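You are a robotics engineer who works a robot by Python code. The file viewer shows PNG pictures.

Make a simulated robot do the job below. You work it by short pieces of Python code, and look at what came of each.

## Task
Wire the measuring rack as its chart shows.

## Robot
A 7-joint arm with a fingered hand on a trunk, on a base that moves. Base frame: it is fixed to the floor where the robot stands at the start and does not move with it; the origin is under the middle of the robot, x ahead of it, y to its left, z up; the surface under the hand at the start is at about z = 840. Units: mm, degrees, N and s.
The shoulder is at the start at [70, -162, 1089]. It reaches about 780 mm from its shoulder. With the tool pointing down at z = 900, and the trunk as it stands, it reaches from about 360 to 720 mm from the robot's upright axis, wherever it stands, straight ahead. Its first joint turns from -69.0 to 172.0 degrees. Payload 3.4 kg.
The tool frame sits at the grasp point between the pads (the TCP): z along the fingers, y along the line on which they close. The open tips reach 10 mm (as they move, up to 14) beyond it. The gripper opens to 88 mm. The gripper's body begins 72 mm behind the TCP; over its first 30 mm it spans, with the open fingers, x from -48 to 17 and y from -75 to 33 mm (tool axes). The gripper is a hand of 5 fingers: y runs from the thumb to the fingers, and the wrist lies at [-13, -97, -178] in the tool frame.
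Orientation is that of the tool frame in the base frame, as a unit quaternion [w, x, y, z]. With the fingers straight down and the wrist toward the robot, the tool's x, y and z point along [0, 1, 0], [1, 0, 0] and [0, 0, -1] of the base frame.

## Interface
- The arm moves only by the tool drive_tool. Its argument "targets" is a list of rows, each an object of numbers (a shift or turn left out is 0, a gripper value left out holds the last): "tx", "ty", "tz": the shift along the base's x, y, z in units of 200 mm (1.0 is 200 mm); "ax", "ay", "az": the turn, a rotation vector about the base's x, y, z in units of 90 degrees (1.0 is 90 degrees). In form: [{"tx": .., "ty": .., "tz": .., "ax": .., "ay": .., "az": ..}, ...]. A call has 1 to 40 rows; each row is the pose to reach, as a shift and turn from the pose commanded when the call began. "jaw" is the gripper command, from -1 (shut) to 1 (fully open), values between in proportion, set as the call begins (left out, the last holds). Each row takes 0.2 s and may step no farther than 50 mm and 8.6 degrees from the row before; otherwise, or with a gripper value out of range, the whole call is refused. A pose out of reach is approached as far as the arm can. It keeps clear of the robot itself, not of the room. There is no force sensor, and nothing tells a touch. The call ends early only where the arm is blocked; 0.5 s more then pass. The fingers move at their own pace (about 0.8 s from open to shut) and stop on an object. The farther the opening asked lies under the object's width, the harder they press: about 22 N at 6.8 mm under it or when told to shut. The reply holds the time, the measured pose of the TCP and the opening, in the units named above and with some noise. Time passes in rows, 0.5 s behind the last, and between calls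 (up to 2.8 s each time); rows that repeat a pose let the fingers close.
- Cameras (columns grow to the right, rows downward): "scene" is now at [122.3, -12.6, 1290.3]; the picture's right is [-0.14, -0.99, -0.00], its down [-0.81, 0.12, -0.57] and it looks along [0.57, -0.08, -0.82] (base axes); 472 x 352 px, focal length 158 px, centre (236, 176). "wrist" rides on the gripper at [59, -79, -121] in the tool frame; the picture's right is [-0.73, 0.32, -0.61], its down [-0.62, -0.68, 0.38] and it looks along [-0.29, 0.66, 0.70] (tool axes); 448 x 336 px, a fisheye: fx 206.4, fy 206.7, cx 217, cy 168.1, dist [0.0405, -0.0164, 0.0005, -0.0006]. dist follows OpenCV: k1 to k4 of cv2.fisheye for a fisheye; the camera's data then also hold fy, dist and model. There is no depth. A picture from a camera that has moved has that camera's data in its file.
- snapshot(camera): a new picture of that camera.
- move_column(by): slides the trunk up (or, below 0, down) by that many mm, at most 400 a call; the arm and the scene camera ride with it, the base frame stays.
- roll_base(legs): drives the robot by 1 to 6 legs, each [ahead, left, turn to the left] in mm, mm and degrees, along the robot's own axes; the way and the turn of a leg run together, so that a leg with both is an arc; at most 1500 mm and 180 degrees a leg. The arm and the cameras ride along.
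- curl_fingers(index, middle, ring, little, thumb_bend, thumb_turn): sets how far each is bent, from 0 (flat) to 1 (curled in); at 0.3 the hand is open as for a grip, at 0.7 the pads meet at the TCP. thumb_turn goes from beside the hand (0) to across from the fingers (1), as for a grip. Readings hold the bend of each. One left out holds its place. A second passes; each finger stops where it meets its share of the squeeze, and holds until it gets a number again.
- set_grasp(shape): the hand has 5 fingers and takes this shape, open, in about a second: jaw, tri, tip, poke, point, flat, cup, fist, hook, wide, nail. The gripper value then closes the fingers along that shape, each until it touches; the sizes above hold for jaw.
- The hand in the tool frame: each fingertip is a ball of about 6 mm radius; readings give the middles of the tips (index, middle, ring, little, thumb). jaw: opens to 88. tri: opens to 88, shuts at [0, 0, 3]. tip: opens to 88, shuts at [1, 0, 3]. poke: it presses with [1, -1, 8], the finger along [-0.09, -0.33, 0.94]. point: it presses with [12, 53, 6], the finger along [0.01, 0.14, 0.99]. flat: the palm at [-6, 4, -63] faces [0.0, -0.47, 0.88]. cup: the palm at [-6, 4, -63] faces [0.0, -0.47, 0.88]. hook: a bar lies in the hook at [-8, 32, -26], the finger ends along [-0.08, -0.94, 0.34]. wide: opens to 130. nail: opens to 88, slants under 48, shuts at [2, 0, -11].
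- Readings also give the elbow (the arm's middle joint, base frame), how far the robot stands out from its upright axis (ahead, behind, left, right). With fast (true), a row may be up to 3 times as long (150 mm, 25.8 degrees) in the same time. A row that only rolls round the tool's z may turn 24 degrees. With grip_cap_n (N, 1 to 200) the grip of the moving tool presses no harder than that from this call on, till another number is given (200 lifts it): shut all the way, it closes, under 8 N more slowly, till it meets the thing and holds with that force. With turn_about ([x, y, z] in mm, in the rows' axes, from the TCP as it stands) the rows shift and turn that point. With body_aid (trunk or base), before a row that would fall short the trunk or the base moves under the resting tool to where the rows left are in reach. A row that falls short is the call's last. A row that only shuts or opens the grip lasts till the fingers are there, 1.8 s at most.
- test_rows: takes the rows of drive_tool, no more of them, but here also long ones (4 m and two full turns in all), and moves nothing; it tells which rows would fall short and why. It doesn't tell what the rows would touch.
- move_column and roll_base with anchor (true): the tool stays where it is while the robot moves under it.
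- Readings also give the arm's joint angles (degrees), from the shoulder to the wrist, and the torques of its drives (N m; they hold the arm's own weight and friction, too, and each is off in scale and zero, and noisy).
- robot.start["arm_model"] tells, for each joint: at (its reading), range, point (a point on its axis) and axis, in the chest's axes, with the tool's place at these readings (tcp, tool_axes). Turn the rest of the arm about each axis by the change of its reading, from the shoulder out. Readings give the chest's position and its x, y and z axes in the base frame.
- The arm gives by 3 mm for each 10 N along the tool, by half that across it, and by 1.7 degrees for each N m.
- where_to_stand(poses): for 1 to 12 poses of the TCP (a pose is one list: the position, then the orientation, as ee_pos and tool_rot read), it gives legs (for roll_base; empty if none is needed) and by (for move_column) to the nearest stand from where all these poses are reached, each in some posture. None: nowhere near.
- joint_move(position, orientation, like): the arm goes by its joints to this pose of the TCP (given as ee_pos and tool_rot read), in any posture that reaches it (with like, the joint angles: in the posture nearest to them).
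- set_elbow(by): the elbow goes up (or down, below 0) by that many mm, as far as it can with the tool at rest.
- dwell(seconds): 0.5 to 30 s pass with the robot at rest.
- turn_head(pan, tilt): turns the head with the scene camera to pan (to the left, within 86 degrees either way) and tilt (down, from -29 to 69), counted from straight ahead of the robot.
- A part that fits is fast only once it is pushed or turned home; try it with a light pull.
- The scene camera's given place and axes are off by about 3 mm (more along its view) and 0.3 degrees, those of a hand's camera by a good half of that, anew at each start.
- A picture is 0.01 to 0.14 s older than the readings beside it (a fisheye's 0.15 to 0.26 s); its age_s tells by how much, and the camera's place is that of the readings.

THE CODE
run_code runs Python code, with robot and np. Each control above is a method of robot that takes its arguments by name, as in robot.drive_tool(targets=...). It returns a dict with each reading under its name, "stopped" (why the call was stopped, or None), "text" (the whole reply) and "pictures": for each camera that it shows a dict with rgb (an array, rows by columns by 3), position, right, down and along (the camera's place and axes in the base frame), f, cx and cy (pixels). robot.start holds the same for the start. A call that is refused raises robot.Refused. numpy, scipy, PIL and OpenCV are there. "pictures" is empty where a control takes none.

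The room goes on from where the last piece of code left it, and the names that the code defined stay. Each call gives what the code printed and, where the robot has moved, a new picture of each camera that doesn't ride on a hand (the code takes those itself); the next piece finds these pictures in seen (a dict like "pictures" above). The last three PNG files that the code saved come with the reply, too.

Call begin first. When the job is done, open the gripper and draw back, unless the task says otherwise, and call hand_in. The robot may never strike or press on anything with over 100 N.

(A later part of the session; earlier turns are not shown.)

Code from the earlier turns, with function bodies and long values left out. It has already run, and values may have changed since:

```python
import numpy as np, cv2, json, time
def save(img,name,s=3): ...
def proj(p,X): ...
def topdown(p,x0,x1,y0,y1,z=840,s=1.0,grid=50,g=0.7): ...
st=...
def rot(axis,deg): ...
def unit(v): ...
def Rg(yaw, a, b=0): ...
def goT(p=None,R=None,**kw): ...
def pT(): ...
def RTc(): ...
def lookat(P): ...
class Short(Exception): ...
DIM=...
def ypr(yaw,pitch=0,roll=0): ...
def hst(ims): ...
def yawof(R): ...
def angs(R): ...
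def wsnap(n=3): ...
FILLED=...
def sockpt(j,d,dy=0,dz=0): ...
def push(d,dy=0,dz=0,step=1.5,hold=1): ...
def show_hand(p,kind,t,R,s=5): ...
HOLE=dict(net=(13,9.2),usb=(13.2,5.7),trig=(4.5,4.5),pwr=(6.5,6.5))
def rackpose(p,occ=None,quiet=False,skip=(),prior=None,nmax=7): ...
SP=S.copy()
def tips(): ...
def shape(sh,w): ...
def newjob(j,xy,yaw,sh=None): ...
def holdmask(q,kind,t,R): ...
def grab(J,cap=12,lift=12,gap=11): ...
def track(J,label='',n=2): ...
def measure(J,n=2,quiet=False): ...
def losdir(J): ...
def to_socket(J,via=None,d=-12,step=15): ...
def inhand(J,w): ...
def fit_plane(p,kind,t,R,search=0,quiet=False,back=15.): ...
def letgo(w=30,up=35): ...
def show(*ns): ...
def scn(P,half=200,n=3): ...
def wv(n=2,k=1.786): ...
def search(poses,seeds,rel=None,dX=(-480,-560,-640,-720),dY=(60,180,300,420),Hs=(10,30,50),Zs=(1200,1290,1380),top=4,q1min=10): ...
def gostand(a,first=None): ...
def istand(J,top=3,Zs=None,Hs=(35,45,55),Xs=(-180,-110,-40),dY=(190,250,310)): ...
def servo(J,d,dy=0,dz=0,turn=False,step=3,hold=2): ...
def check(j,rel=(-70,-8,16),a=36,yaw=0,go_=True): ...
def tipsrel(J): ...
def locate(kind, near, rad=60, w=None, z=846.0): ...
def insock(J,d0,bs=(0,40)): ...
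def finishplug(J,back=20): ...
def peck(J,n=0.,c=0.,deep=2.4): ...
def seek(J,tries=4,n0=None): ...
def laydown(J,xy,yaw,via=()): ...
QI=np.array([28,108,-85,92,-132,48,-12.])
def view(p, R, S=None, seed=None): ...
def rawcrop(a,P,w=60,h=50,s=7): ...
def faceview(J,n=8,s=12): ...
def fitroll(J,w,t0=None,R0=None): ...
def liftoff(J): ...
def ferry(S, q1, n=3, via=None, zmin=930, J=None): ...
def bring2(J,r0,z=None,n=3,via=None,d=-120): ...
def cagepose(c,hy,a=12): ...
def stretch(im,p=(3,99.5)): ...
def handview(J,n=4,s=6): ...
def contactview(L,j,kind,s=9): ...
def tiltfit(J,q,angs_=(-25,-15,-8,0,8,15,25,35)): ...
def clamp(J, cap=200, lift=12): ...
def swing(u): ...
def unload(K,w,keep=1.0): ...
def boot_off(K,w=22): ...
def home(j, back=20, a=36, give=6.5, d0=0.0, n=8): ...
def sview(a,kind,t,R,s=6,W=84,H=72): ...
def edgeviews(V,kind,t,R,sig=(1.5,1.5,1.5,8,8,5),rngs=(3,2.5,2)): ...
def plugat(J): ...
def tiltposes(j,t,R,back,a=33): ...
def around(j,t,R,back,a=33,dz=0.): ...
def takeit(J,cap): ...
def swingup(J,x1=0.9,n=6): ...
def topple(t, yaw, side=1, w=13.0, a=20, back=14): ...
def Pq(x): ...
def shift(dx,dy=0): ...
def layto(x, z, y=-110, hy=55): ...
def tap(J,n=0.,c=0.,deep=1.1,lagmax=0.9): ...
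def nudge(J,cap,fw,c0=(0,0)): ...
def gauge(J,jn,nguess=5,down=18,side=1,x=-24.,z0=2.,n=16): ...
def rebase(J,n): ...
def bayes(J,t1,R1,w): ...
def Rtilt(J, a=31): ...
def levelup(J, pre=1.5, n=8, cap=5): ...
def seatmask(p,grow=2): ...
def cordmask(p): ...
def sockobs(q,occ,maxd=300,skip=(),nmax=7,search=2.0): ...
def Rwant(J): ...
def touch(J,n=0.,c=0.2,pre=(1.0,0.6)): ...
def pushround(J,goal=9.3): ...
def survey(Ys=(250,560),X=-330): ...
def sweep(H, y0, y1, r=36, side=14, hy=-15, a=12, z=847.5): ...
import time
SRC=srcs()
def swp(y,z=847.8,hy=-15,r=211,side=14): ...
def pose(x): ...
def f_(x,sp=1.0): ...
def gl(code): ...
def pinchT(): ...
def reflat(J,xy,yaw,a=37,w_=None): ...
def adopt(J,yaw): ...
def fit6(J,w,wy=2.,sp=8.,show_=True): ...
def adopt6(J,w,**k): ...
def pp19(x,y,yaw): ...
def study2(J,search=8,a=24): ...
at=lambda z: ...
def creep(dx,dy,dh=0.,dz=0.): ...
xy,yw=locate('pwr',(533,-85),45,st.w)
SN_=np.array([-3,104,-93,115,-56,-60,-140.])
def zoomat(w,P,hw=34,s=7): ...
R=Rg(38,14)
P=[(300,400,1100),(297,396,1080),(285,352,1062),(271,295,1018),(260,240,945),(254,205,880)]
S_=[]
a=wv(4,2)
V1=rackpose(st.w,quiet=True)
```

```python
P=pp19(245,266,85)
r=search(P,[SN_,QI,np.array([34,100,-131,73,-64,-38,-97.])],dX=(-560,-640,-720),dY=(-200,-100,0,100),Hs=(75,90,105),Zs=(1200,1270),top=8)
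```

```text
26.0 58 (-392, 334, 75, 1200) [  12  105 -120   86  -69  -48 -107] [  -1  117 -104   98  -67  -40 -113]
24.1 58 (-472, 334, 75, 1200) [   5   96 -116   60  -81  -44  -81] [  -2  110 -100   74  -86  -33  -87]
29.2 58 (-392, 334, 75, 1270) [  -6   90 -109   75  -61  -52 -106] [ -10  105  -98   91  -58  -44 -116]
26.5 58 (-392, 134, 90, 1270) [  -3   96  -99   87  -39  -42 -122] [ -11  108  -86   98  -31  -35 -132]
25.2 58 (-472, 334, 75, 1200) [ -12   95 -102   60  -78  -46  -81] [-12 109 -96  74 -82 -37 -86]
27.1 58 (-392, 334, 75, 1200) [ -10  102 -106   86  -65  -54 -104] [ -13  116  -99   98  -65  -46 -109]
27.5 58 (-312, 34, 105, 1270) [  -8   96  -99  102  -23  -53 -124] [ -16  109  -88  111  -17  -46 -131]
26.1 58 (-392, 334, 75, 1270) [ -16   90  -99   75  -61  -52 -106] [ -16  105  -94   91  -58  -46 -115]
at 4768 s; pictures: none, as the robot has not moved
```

```python
shape('nail',26); gostand(r[0]); print(DIM['trig'])
goT(*P[0],step=20,astep=6,hold=2,quiet=True); a=wv(3); 
try: xy,yw=locate('trig',(245,260),45,st.w); print(xy,yw)
except Short as ex: xy,yw=(245,266),85
J=newjob(14,xy,yw,'nail'); J.hy=None; im=study2(J,a=24); print(J.t.round(1),np.round(angs(J.R),1),J.off.round(1),st.q.round()); save(im,'a.png',1.3); save(a,'b.png',1)
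```

```text
stand [-388.  334.   75. 1203.] tcp [254. 224. 947.] q [  18.  121. -118.   94.  -82.  -39. -104.]
[30, 12.5, 12.5, 14.0, 3.4, 3.4]
[245.06 268.76] 78.95642575246913
views [245.5 268.  844.5] [78.6  1.7  0. ] pinch z 843.9
[245.5 268.  844.5] [78.6  1.7  0. ] [-0.7  1.4 -0.7] [  25.  110. -124.   93.  -60.  -39. -120.]
at 4780 s; pictures: scene, a.png, b.png
```

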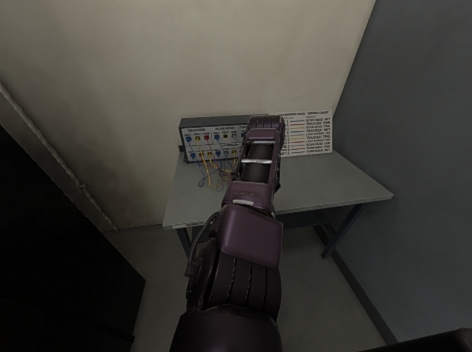

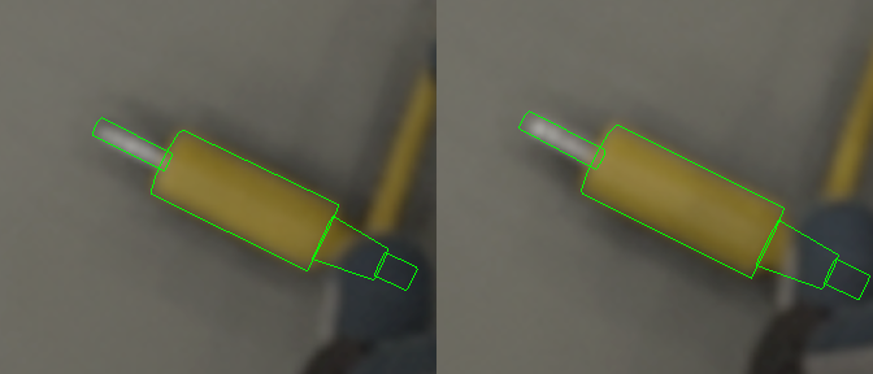

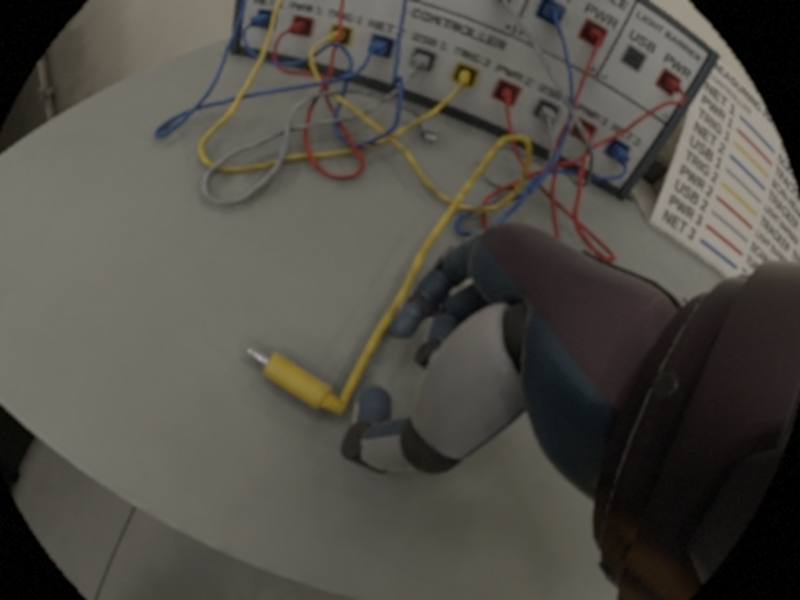

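```python
J.t0_=J.t.copy(); v_=unit(J.a['position']-J.t); J.t=J.t+v_*(845.6-J.t[2])/v_[2]; J.t,J.R=fit_plane(J.a,J.kind,J.t,ypr(yawof(J.R)))
J.back=18.0; J.zc=845.2; J.ang_a=19; J.b=-1.5; ims=grab(J,cap=5,lift=8); J.atilt=33; J.b=0
goT(pT()+[0,0,20],step=8,hold=2,quiet=True,free=False); ims.append(track(J,'up')); save(hst(ims),'a.png',1)
```

```text
fit trig [244.9 267.9 845.6] [77.7  0.   0. ] rms 2.1
off [-0.3  0.9 -0.4] shut ix [3.3, 6.8, -10.0] th [2.6, -12.4, -12.0] d 19.3 w 6.5
fit trig [245.  267.1 845.6] [82.9  0.   0. ] rms 4.9
pinch in plug [-18.    0.4   0.8] in-hand a 18.5
lift trk [ 0.4 -0.5 -0.4] dp [ 0.5  0.9  0.6 -0.6 -1.6] rms 8 ix [3.3, 6.8, -10.0] th [3.9, -13.8, -11.3] d 20.6 w 5.8
up trk [ 0.1 -0.5 -1.2] dp [0.3 1.1 1.  1.5 0.5] rms 8 ix [3.3, 6.8, -10.0] th [1.7, -14.3, -11.3] d 21.2 w 5.8
at 4787 s; pictures: scene, a.png
```

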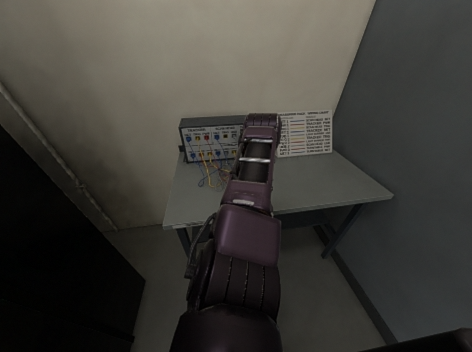

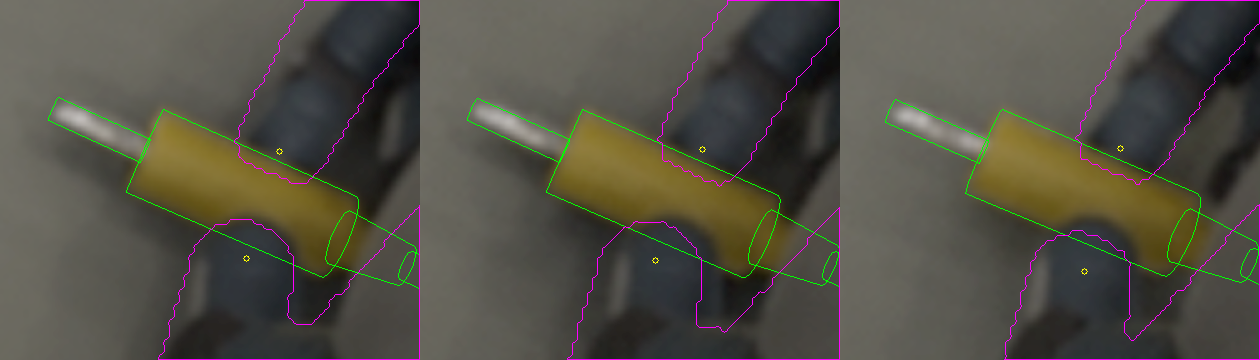

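```python
goT(pT()+[5,5,30],Rg(62,22),step=8,astep=3.5,hold=1,quiet=True,free=False); track(J,'turned'); print(st.q.round())
r=istand(J,Xs=(-130,),dY=(235,280),Hs=(56,),Zs=(1280,1310))
bring2(J,r[0],z=935,n=5,via=(320,275),d=-130); save(track(J,'there'),'a.png',1); save(wv(2),'b.png',1)
```

```text
turned trk [ 0.2 -0.4 -1.2] dp [0.4 1.1 1.1 1.5 0.5] rms 8 ix [3.3, 6.8, -10.0] th [1.7, -14.3, -11.3] d 21.2 w 5.8
[  15.  116. -106.  105.  -23.  -33. -143.]
26.0 21 (-130, 560, 56, 1310) [  29  104  -90   90 -132   55    7] [  28   87  -75   50 -119   52  -26]
24.3 21 (-130, 560, 56, 1280) [  30  109  -88   94 -130   57    3] [  26   92  -69   55 -119   55  -27]
17.0 21 (-130, 515, 56, 1310) [  31  102  -85   94 -132   64    7] [  32   86  -71   56 -125   60  -23]
leg 1 [272. 264. 945.] trk [ 0.2 -0.4 -1.3] dp [ 0.4  1.1  1.1  1.3 -0. ] rms 8 ix [3.5, 6.7, -8.8] th [3.1, -14.4, -12.5] d 21.4 w 5.5
leg 2 [300. 271. 956.] trk [ 0.  -0.8 -1.9] dp [ 0.1  0.8 -0.1  2.2  0.6] rms 9 ix [3.5, 6.7, -8.8] th [2.2, -12.9, -11.9] d 19.9 w 5.3
leg 3 [346. 269. 969.] trk [-0.1 -1.1 -3.9] dp [ 0.1  1.6  0.8  2.2 -2.5] rms 8 ix [2.7, 5.9, -9.6] th [2.7, -14.2, -11.8] d 20.2 w 4.6
leg 4 [406. 270. 983.] trk [ 0.2 -1.7 -1.9] dp [ 0.3  1.8  0.1  1.  -1.3] rms 10 ix [2.7, 5.9, -9.6] th [2.7, -14.2, -11.8] d 20.2 w 4.5
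leg 5 [484. 276. 995.] trk [-0.1 -1.  -7.3] dp [ 0.1  1.3  0.6  4.6 -4.2] rms 9 ix [2.7, 5.9, -9.6] th [2.2, -13.6, -11.2] d 19.6 w 4.0
[  26.  108.  -92.  101. -137.   56.   16.] [484. 276. 995.]
there trk [-0.1 -1.  -7.4] dp [ 0.1  1.4  0.5  4.7 -4.3] rms 9 ix [2.7, 5.9, -9.6] th [2.2, -13.6, -11.2] d 19.6 w 4.0
at 4809 s; pictures: scene, a.png, b.png
```

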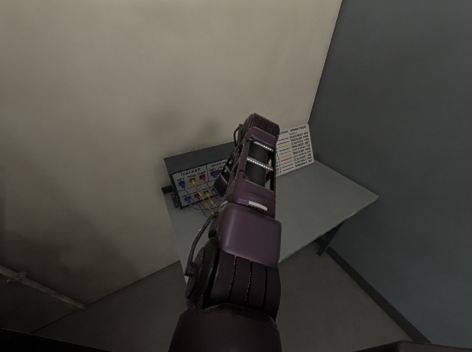

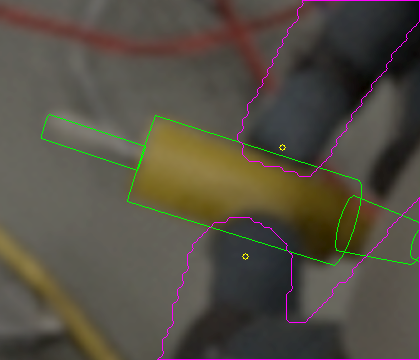

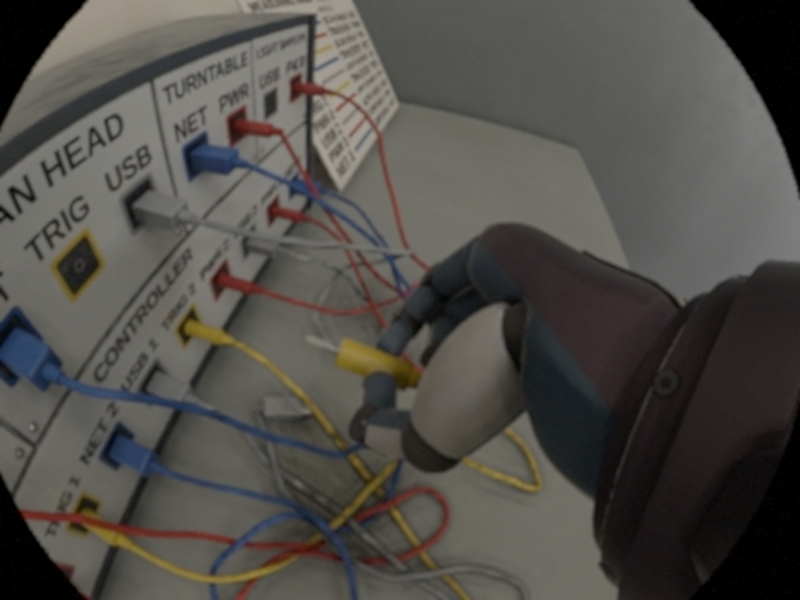

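```python
to_socket(J,d=-14,step=11); servo(J,-6,turn=False); measure(J); save(handview(J),'a.png',1.3); save(wv(2),'b.png',1); print(tips()); w=wsnap(6); t6,R6=fit6(J,w); show('Rtilt'); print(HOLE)
```

```text
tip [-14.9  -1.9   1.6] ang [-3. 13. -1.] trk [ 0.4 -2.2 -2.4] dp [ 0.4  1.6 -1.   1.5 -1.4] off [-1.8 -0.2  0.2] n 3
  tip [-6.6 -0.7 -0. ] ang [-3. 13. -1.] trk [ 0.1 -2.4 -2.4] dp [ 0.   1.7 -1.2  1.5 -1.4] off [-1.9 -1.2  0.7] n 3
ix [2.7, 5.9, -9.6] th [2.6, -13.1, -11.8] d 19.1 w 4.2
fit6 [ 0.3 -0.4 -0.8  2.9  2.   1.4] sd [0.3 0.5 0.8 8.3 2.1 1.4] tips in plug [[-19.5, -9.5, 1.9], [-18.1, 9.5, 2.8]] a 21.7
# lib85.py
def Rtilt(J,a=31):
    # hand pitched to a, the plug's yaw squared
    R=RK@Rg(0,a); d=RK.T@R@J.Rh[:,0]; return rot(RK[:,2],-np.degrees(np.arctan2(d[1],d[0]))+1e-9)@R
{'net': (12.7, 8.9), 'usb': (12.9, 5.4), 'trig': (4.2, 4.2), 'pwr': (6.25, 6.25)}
at 4814 s; pictures: scene, a.png, b.png
```

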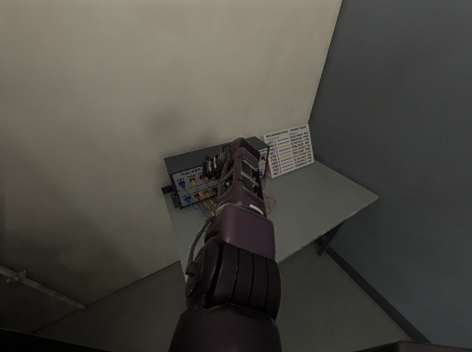

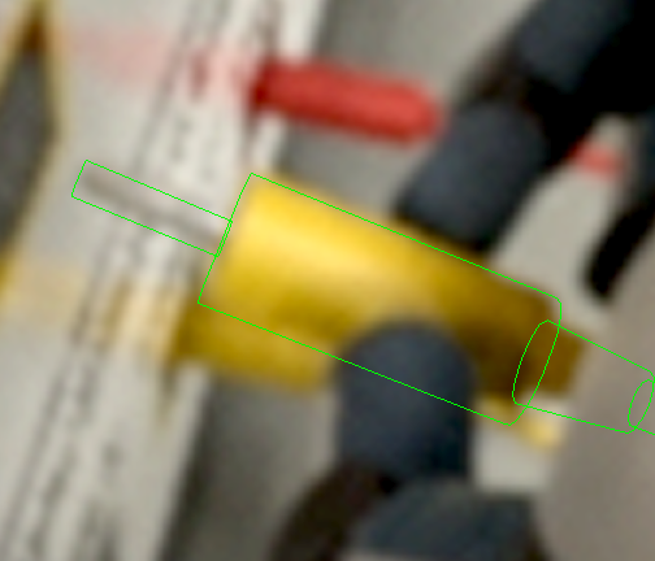

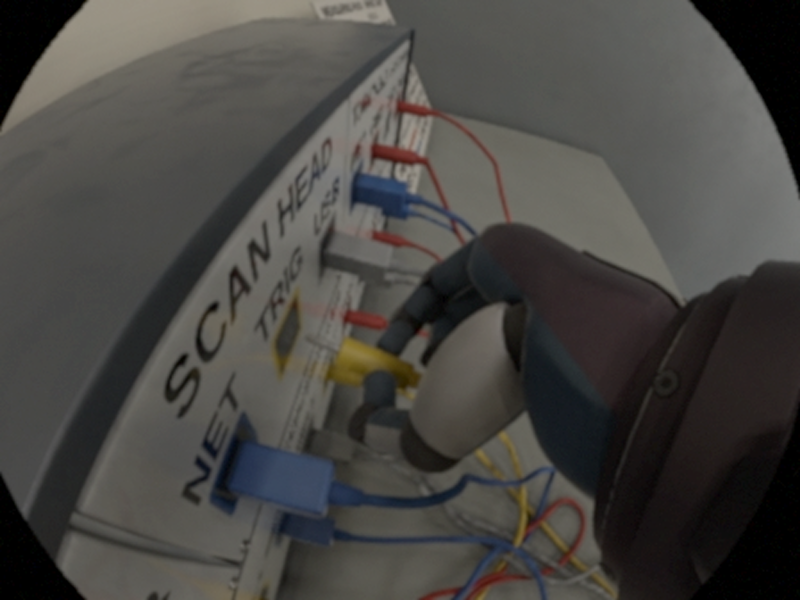

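```python
show('holdmask'); show('measure')
if '_holdmask0' not in globals(): _holdmask0=holdmask; _inhand0=inhand
st.xmask=None
def holdmask(q,kind,t,R):
    m=_holdmask0(q,kind,t,R)
    return m if st.xmask is None else (m|st.xmask).astype(m.dtype)
def inhand(J,w):
    st.xmask=None
    if getattr(J,'behind',None):
        m=np.zeros(w['rgb'].shape[:2],np.uint8)
        for j in J.behind:
            for x0,x1,r_ in ((-40,34,9.),(-75,-40,5.)):
                C=np.array([sockpt(j,x,r_*np.cos(a),r_*np.sin(a)) for x in (x0,x1) for a in np.arange(8)*np.pi/4]); cv2.fillConvexPoly(m,cv2.convexHull(np.round(proj(w,C)).astype(np.int32)),1)
        st.xmask=m>0
    try: return _inhand0(J,w)
    finally: st.xlast=st.xmask; st.xmask=None
J.behind=[5]; J.x2=None; measure(J,n=4); im=handview(J); st.xmask=st.xlast; im2=show_hand(J.w,J.kind,J.th,J.Rh); st.xmask=None; save(hst([im,im2]),'a.png',1.2)
```

```text
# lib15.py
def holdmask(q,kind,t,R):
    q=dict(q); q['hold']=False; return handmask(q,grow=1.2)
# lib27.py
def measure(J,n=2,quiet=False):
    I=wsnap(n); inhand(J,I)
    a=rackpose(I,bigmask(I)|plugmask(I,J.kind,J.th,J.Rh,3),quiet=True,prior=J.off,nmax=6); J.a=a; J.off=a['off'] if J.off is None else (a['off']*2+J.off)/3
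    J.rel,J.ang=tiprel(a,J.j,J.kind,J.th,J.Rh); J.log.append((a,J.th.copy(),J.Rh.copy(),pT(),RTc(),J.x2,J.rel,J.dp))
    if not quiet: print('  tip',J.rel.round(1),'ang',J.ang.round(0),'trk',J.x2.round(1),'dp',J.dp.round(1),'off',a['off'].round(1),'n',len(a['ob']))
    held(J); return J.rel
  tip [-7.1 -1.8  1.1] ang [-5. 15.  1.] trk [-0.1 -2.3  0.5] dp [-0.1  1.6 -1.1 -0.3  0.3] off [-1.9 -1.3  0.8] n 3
at 4814 s; pictures: a.png
```

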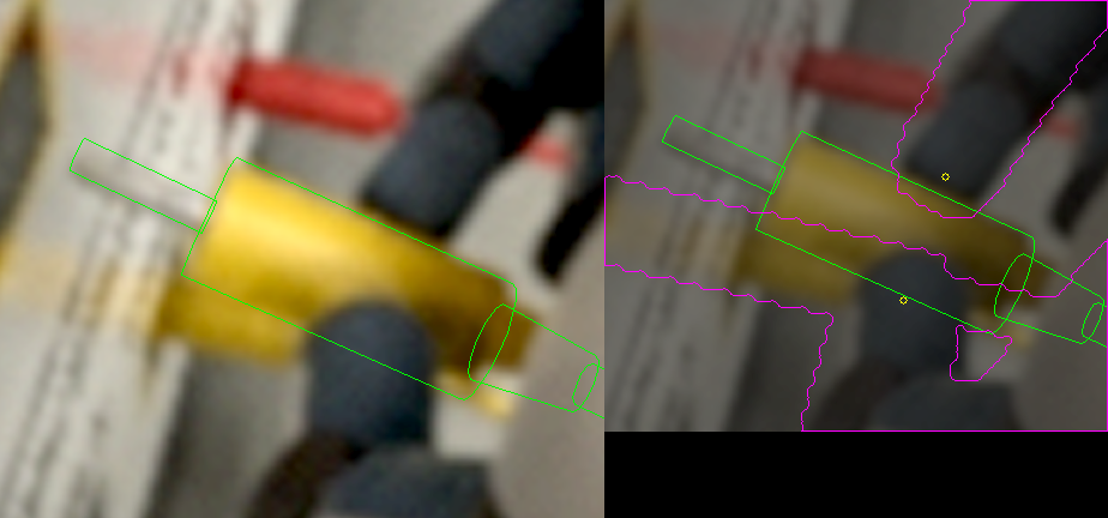

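```python
J.behind=None; J.x2=None; measure(J,n=3); servo(J,-4,turn=False); measure(J,n=3); i0=handview(J)
touch(J,-0.3,-0.1,pre=(0.8,0.5)); save(hst([i0,handview(J)]),'a.png',1); save(contactview(J.log[-1],J.j,J.kind,s=8),'b.png',1); print(tips(),tipsrel(J).round(1))
```

```text
tip [-6.7 -0.8  0.2] ang [-4. 13. -1.] trk [ 0.  -2.4 -2.1] dp [-0.   1.7 -1.2  1.3 -1.2] off [-1.9 -1.3  0.8] n 3
  tip [-3.7 -0.8  0.4] ang [-3. 13. -1.] trk [-0.2 -2.4 -2.5] dp [-0.2  1.7 -1.2  1.5 -1.5] off [-1.6 -2.2  1.4] n 3
touch [-0.5  0.9  0.3] off0 [-2.2 -2.2  0.8]
  tip [-0.4  0.9  0.1] ang [-3. 13. -1.] trk [-0.3 -2.6 -2.6] dp [-0.3  1.7 -1.4  1.6 -1.6] off [-1.7 -1.1  0.4] n 2
  tip [0.  1.1 0.5] ang [-3. 13. -1.] trk [-0.3 -2.5 -2.6] dp [-0.3  1.7 -1.4  1.6 -1.6] off [-1.6 -1.1  0.9] n 2
ix [2.7, 5.9, -9.6] th [2.6, -13.1, -11.8] d 19.1 w 4.2 [-31.6   2.3  -4.9]
at 4818 s; pictures: scene, a.png, b.png
```

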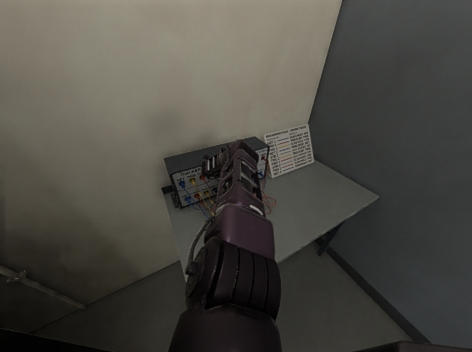

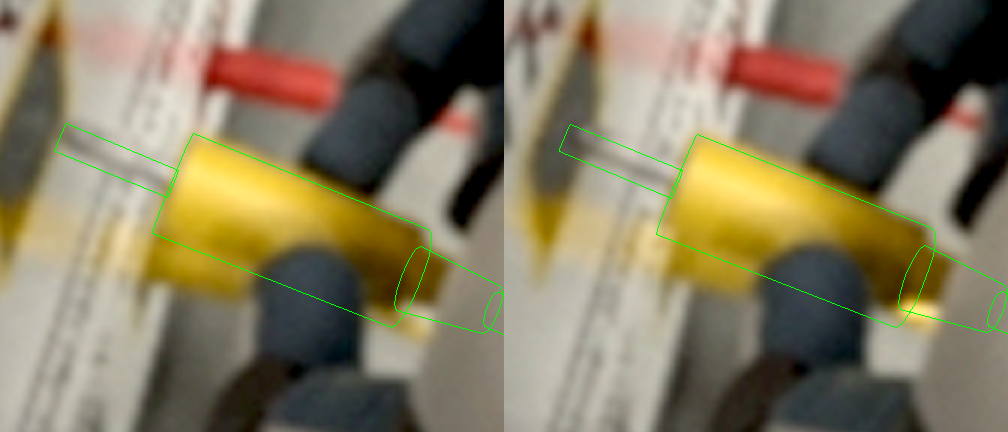

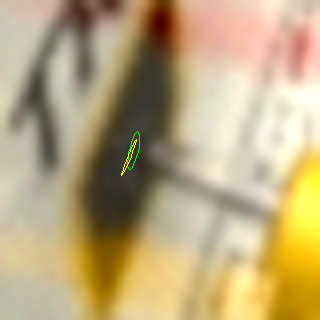

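```python
ims=[]
for k in range(4):
    push(0.55,-0.15 if k<2 else 0,0,step=1); measure(J,n=4); ims.append(contactview(J.log[-1],J.j,J.kind,s=7)); print('   cmd',(RK.T@(pT()-SP[14])).round(1))
    if J.rel[0]>1.2 or abs(J.x2[2]+2.6)>2.5: break
save(hst(ims),'a.png',1)
```

```text
tip [0.4 0.7 1. ] ang [-4. 13. -1.] trk [-0.3 -2.5 -2.1] dp [-0.4  1.7 -1.3  1.3 -1.2] off [-1.7 -1.2  1.3] n 3
   cmd [-26.1  -0.9 -16.6]
  tip [0.7 0.2 0.6] ang [-3. 13. -1.] trk [-0.4 -2.5 -2.4] dp [-0.4  1.7 -1.3  1.5 -1.4] off [-2.  -1.4  0.7] n 3
   cmd [-25.6  -1.1 -16.6]
  tip [ 0.9 -0.2  0.5] ang [-3. 13. -1.] trk [-0.4 -2.5 -2.5] dp [-0.5  1.7 -1.3  1.5 -1.5] off [-2.3 -1.8  0.7] n 3
   cmd [-25.   -1.1 -16.6]
  tip [ 1.4 -0.1  0.5] ang [-3. 13. -1.] trk [-0.3 -2.5 -2.2] dp [-0.4  1.7 -1.3  1.4 -1.3] off [-2.4 -1.7  0.6] n 3
   cmd [-24.5  -1.1 -16.6]
at 4820 s; pictures: scene, a.png
```

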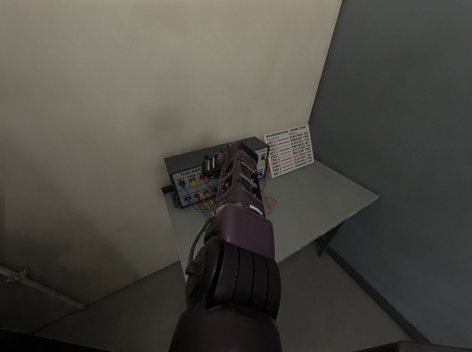

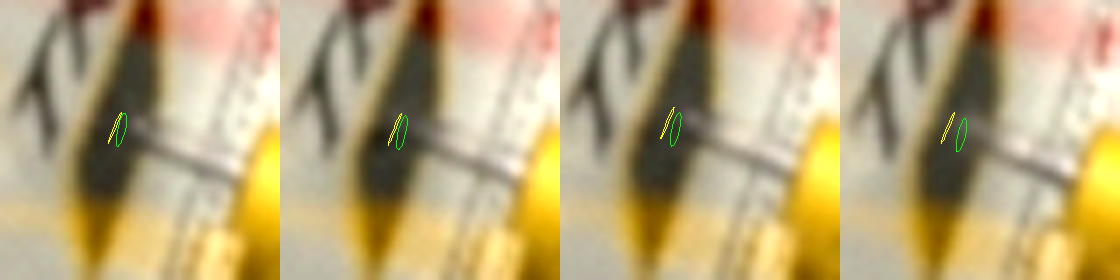

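```python
ims=levelup(J,n=6,pre=1.2); save(hst(ims),'a.png',1); save(handview(J),'b.png',1.2); print(tips(),J.rel.round(1),J.ang.round(),J.a['off'].round(1),J.off0.round(1))
```

```text
u 0.17 X 1.5 c 0.0 tips [-30.    1.5  -4.3] trk [-0.5 -2.4 -3.7] d 19.1
u 0.33 X 1.6 c 0.7 tips [-29.9   1.1  -3.5] trk [-0.7 -2.5 -6.5] d 19.1
u 0.50 X 1.8 c 0.7 tips [-30.    0.5  -2.3] trk [-0.5 -2.6 -8.8] d 19.1
u 0.67 X 1.7 c 0.4 tips [-30.    0.3  -1.5] trk [-0.6 -2.5 -9.3] d 19.1
u 0.83 X 2.0 c 0.9 tips [-29.8  -0.   -0.9] trk [ -0.5  -2.3 -11.8] d 19.1
u 1.00 X 1.9 c 1.3 tips [-30.1   0.1  -0. ] trk [ -0.2  -2.  -14.3] d 19.1
ix [2.7, 5.9, -9.6] th [2.6, -13.1, -11.8] d 19.1 w 4.2 [1.9 2.8 2.1] [ 4.  6. -7.] [-2.6 -1.7  0. ] [-2.2 -2.2  0.8]
at 4823 s; pictures: scene, a.png, b.png
```

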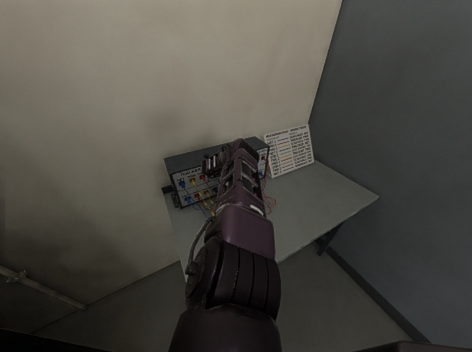

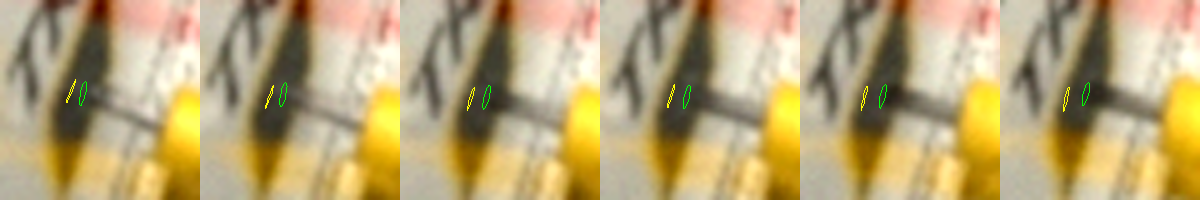

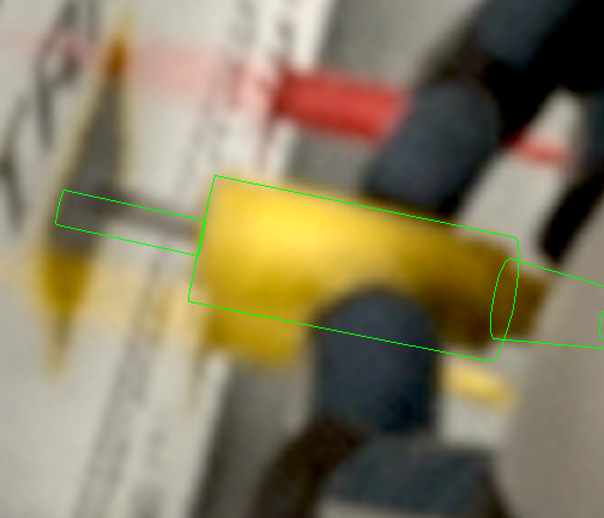

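```python
measure(J,n=3,quiet=True); v=losdir(J); rebase(J,-float(J.rel[1:]@v)); J.based=1; measure(J,n=2); ims=[]; cc0=(0.6,-0.3)
for cap,fw in ((7,0.6),(10,0.8),(13,0.9),(16,0.9),(19,1.0),(200,1.3),(200,1.3)): ims.append(nudge(J,cap,fw,cc0))
save(hst(ims),'a.png',1); save(handview(J),'b.png',1.2)
```

```text
rebased: pinch in plug [-17.9  -0.6   1.1] in-hand a 31.5 yaw 10.9
  tip [ 1.8  0.7 -0.6] ang [-0.  1. -6.] trk [-0.  -0.1  0.5] dp [-0.   0.1 -0.1 -0.3  0.3] off [-2.6 -1.6 -0.1] n 2
7 depth 2.2 give 0.6 tips [-29.7   0.3   0.9] plug [ 0.9 -0.6] dp [-0.2  0.1 -0.3 -0.3  0.2] d 19.1
10 depth 3.0 give 0.8 tips [-29.1   0.2   0.7] plug [ 0.8 -0. ] dp [ 0.1  0.5 -0.1  0.3 -0.2] d 19.9
13 depth 3.4 give 0.9 tips [-28.2   0.1   0. ] plug [0.7 0.2] dp [-0.3  0.3  0.2  1.2  0.7] d 18.9
16 depth 3.6 give 1.4 tips [-27.7   0.5  -0. ] plug [ 1.3 -0.6] dp [-0.6  0.6 -0.5 -1.1  2.4] d 18.9
19 depth 4.7 give 1.1 tips [-26.1  -0.4   0.6] plug [0.1 0.4] dp [-0.7  0.2  0.3  2.5  0.7] d 19.0
200 depth 6.6 give 0.6 tips [-25.    0.2   0.2] plug [ 0.9 -0.5] dp [-0.8  0.5 -0.1 -0.8  0.9] d 18.9
200 depth 6.7 give 1.5 tips [-24.7   0.3   0.3] plug [ 1.  -0.4] dp [-1.   0.5 -0.2 -1.6  1.5] d 18.9
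at 4828 s; pictures: scene, a.png, b.png
```

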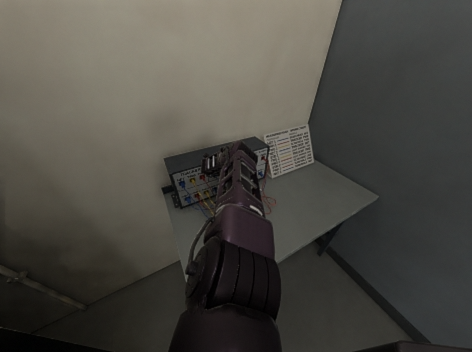

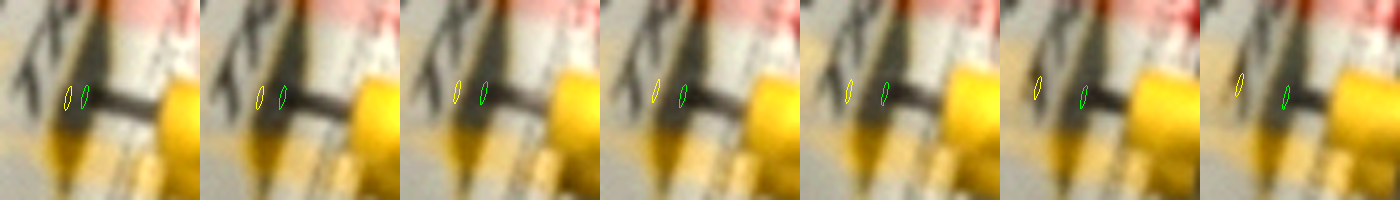

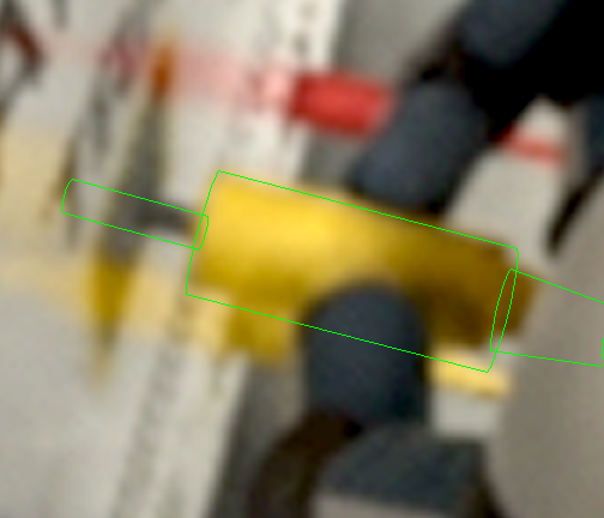

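```python
P_=pinchT(); ax_=RTc()[:,1]; dR_=rot(ax_,6.); 
if (dR_@RTc())[0,2]<RTc()[0,2]: dR_=dR_.T
goT(P_+dR_@(pT()-P_),dR_@RTc(),step=1,astep=1.5,hold=2,quiet=True,free=False); measure(J,n=3); v=losdir(J); rebase(J,-float(J.rel[1:]@v)); measure(J,n=2); print(J.a['position'].round())
x0=tipsrel(J)[0]-J.rel[0]; ims=[]; goal=13.7
for k in range(14):
    g=J.off0[0]-J.a['off'][0]; ims.append(nudge(J,200,float(np.clip(6.0-g,0.3,1.6)),cc0)); g=J.off0[0]-J.a['off'][0]; x=tipsrel(J)[0]-x0
    if (J.rel[0]>goal and g>4.0) or x>goal+4.5 or (g>5.8 and x>goal-0.5): break
save(hst(ims[::2]+ims[-1:]),'a.png',1); save(handview(J),'b.png',1.2)
```

```text
tip [7.5 1.9 3.8] ang [ 1.  7. -7.] trk [-0.5 -0.1  0. ] dp [-0.4  0.3  0.3  0.1  0.3] off [-3.2 -0.6  0.6] n 3
rebased: pinch in plug [-17.7  -0.5   0.1] in-hand a 37.6 yaw 6.5
  tip [ 7.6 -0.4  0.2] ang [-4.  1. -6.] trk [ 0.1  0.  -0.1] dp [ 0.1 -0.   0.   0.1 -0.1] off [-3.1 -0.6  0.5] n 2
[ 602.  360. 1137.]
200 depth 7.7 give 2.4 tips [-23.7   0.6  -0.8] plug [ 1.3 -0.9] dp [ 0.1 -0.2 -0.5  0.4  0.7] d 19.7
200 depth 8.8 give 2.9 tips [-22.7   0.3  -0. ] plug [ 1.  -0.1] dp [ 0.1 -0.3 -0.4  1.7 -0.3] d 19.7
200 depth 9.8 give 3.3 tips [-21.5  -0.8   0.6] plug [-0.  -0.8] dp [-0.1 -0.5 -0.8  3.3  1.1] d 19.7
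200 depth 10.1 give 4.0 tips [-20.9  -0.4   1.9] plug [0.4 0.1] dp [-0.8 -0.6 -1.   3.6  1.9] d 19.4
200 depth 14.7 give 3.0 tips [-18.3  -0.4   1.9] plug [0.3 0.1] dp [ 1.4 -0.6 -1.1  2.6  2.7] d 19.4
200 depth 16.3 give 3.2 tips [-16.9  -0.3   1.8] plug [ 0.5 -0.2] dp [ 1.6 -0.6 -1.2  2.7  2.6] d 19.4
200 depth 16.7 give 4.4 tips [-16.1  -0.4   2. ] plug [0.4 0.1] dp [ 1.  -0.6 -1.2  3.6  2. ] d 19.4
at 4835 s; pictures: scene, a.png, b.png
```

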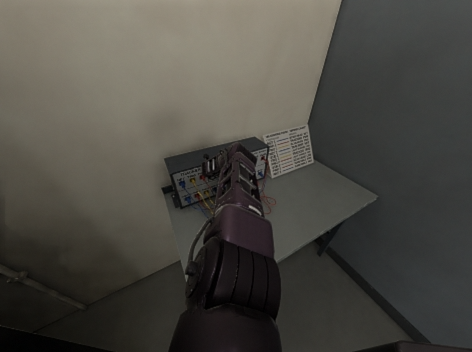

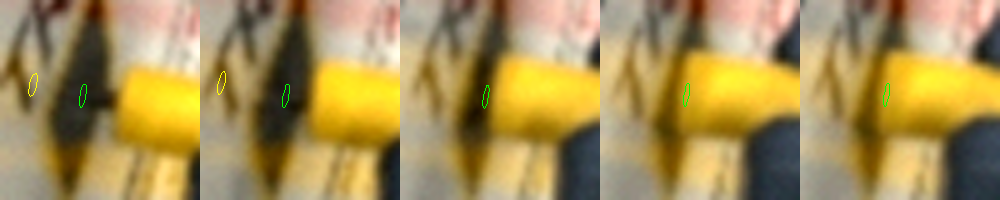

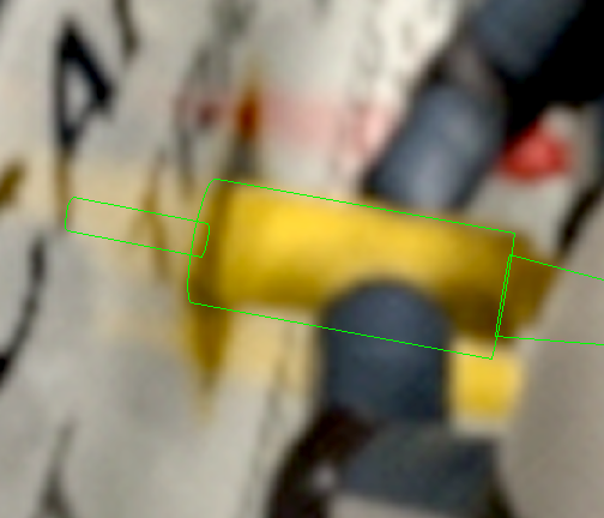

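```python
ims=[nudge(J,200,1.0,cc0)]; unload(J,23,1.5); FILLED[14]=0.; im=check(14,(-72,-10,34)); save(hst(ims+[im if isinstance(im,np.ndarray) else im[-1]]),'a.png',1); save(wv(2),'b.png',1); print(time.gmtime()[3:5]); show('check'); show('_seated') if '_seated' in SRC else None
```

```text
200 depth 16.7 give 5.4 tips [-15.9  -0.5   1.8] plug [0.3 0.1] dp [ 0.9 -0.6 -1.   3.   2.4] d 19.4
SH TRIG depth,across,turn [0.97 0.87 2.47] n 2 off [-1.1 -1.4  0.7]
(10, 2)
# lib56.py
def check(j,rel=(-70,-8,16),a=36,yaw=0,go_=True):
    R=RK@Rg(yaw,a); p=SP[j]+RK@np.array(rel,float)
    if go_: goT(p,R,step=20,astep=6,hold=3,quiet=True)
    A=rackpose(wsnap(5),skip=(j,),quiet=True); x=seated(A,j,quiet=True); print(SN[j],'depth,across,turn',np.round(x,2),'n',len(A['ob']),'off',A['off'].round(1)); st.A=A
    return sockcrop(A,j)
at 4842 s; pictures: scene, a.png, b.png
```

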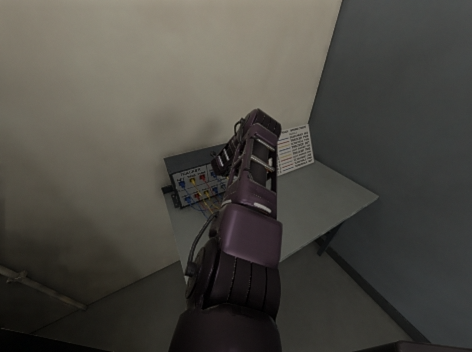

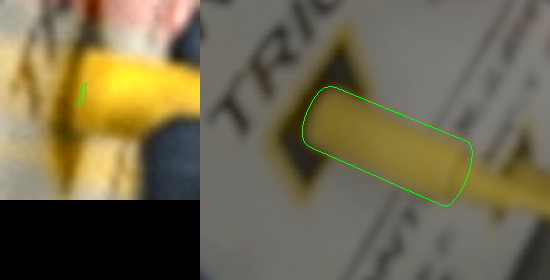

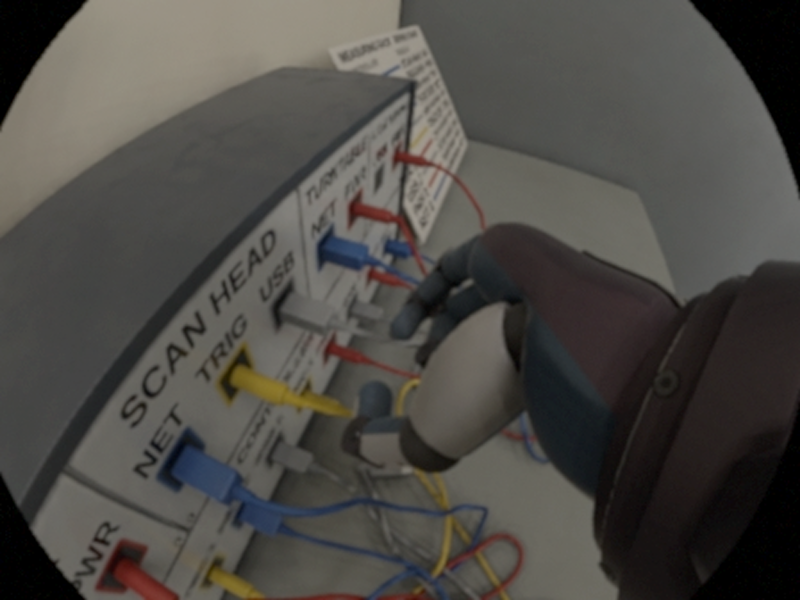

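```python
goT(pT()+[-90,0,10],step=16,hold=1,quiet=True); shape('nail',40)
view(np.array([410,200,965.]),Rg(30,25),S=(-300,420,58,1250)); a=wv(6,2.2); save(a,'a.png',1); V1=rackpose(st.w,quiet=True)
goT([425,240,935],Rg(20,25,20),step=20,astep=6,hold=3,quiet=True); a=wv(6,2.2); save(a,'b.png',1); V2=rackpose(st.w,quiet=True)
save(np.hstack([topdown(v,320,630,170,400,z=846,s=2.6) for v in (V1,V2)]),'c.png',1); print(V1['position'].round(),V2['position'].round(),st.q.round())
```

```text
[ 368.  261. 1098.] [ 418.  268. 1089.] [ 24. 101. -76.  70. -89.  30. -56.]
at 4852 s; pictures: scene, a.png, b.png, c.png
```

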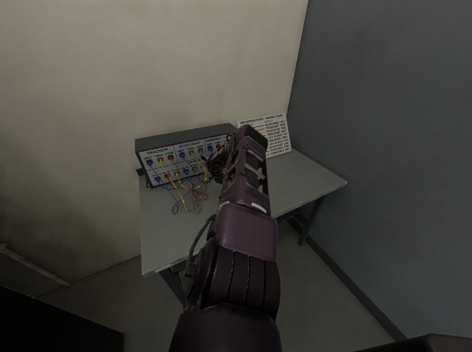

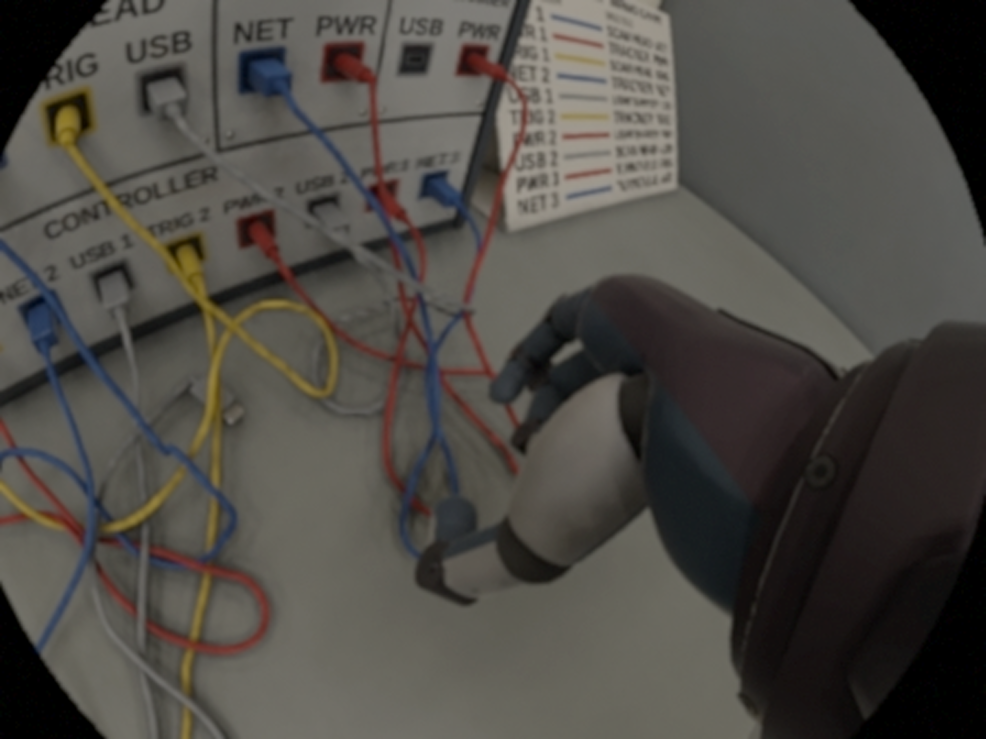

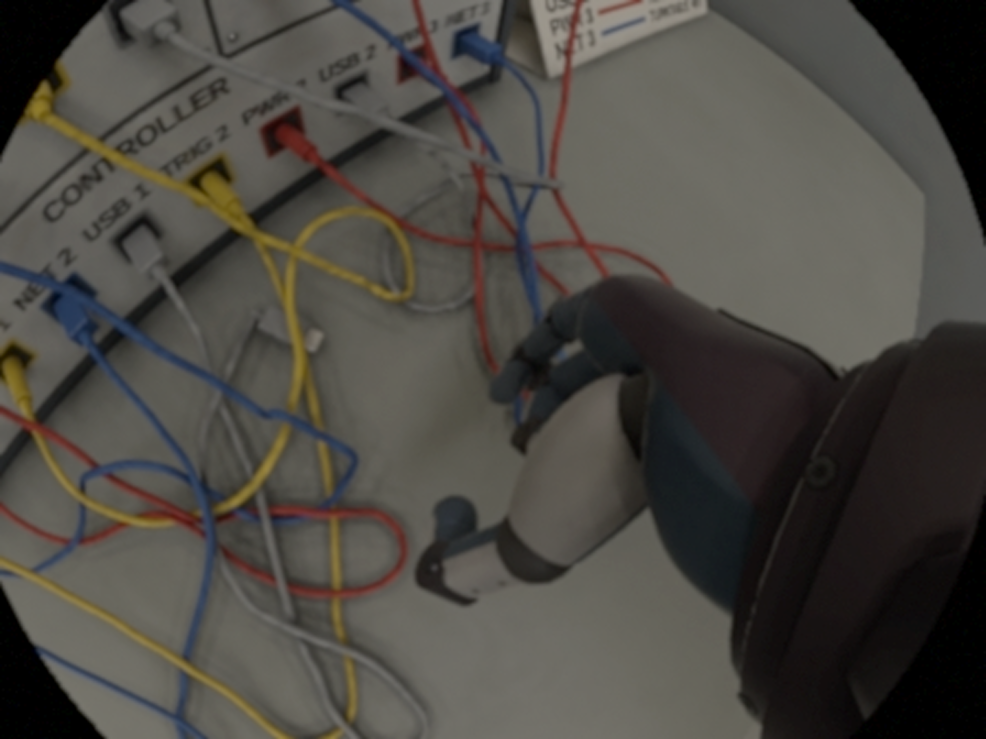

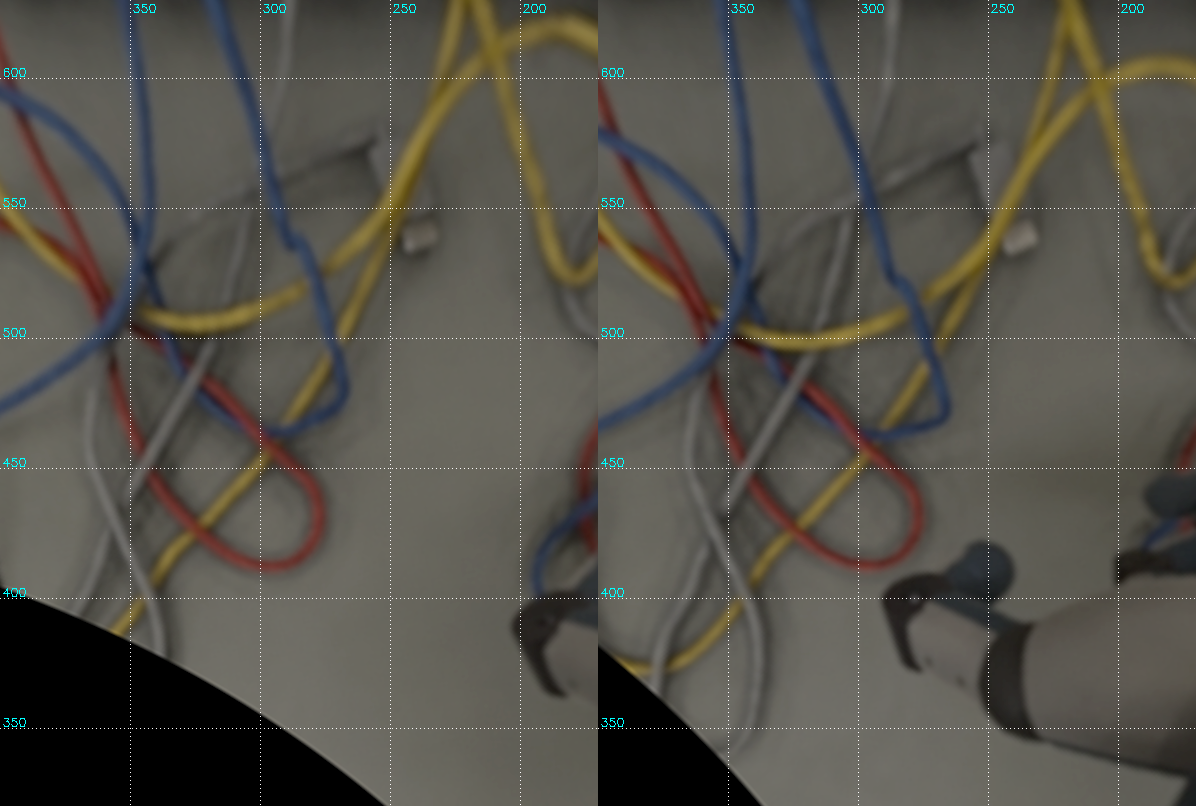

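```python
c0_=np.array([462,366,850.]); P=[cagepose(c0_+[-20,0,60],12,16),cagepose(c0_,12,16),cagepose(c0_+[-120,0,25],12,16),cagepose(c0_+[-220,0,50],12,16)]
r=search(P,[QI],dX=(-640,-700,-760),dY=(200,280,340),Hs=(50,60),Zs=(1200,1260),top=3); goT(pT()+[-40,0,40],quiet=True); gostand(r[0]); shape('nail',14); V=[]
for dp_,b_ in (((-45,-15,60),28),((-34,-10,42),0)):
    p,R=cagepose(c0_+dp_,12,16); goT(p,Rg(12,16,b_),step=20,astep=6,hold=3,quiet=True); V.append(rackpose(wsnap(6),quiet=True))
save(np.hstack([stretch(topdown(v,410,570,300,420,z=850,s=4.5,grid=20)) for v in V]),'b.png',1); print(st.q.round(),[v['position'].round() for v in V]); save(wv(3),'a.png',1)
```

```text
14.6 64 (-252, 565, 60, 1200) [   8  104  -66   81 -110   50  -31] [   4  117  -84  129 -147   55   24]
13.7 64 (-252, 565, 60, 1260) [  12   95  -70   73 -116   49  -29] [   0  105  -82  121 -150   58   28]
13.9 64 (-252, 645, 50, 1200) [  10   98  -57   74 -115   52  -44] [   6  116  -83  123 -150   51   14]
stand [-248.  567.   60. 1201.] tcp [448. 365. 950.] q [  12.  112.  -66.   86. -106.   52.  -36.]
[  10.  105.  -72.   85. -115.   47.  -25.] [array([ 439.,  365., 1052.]), array([ 435.,  439., 1012.])]
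at 4864 s; pictures: scene, b.png, a.png
```

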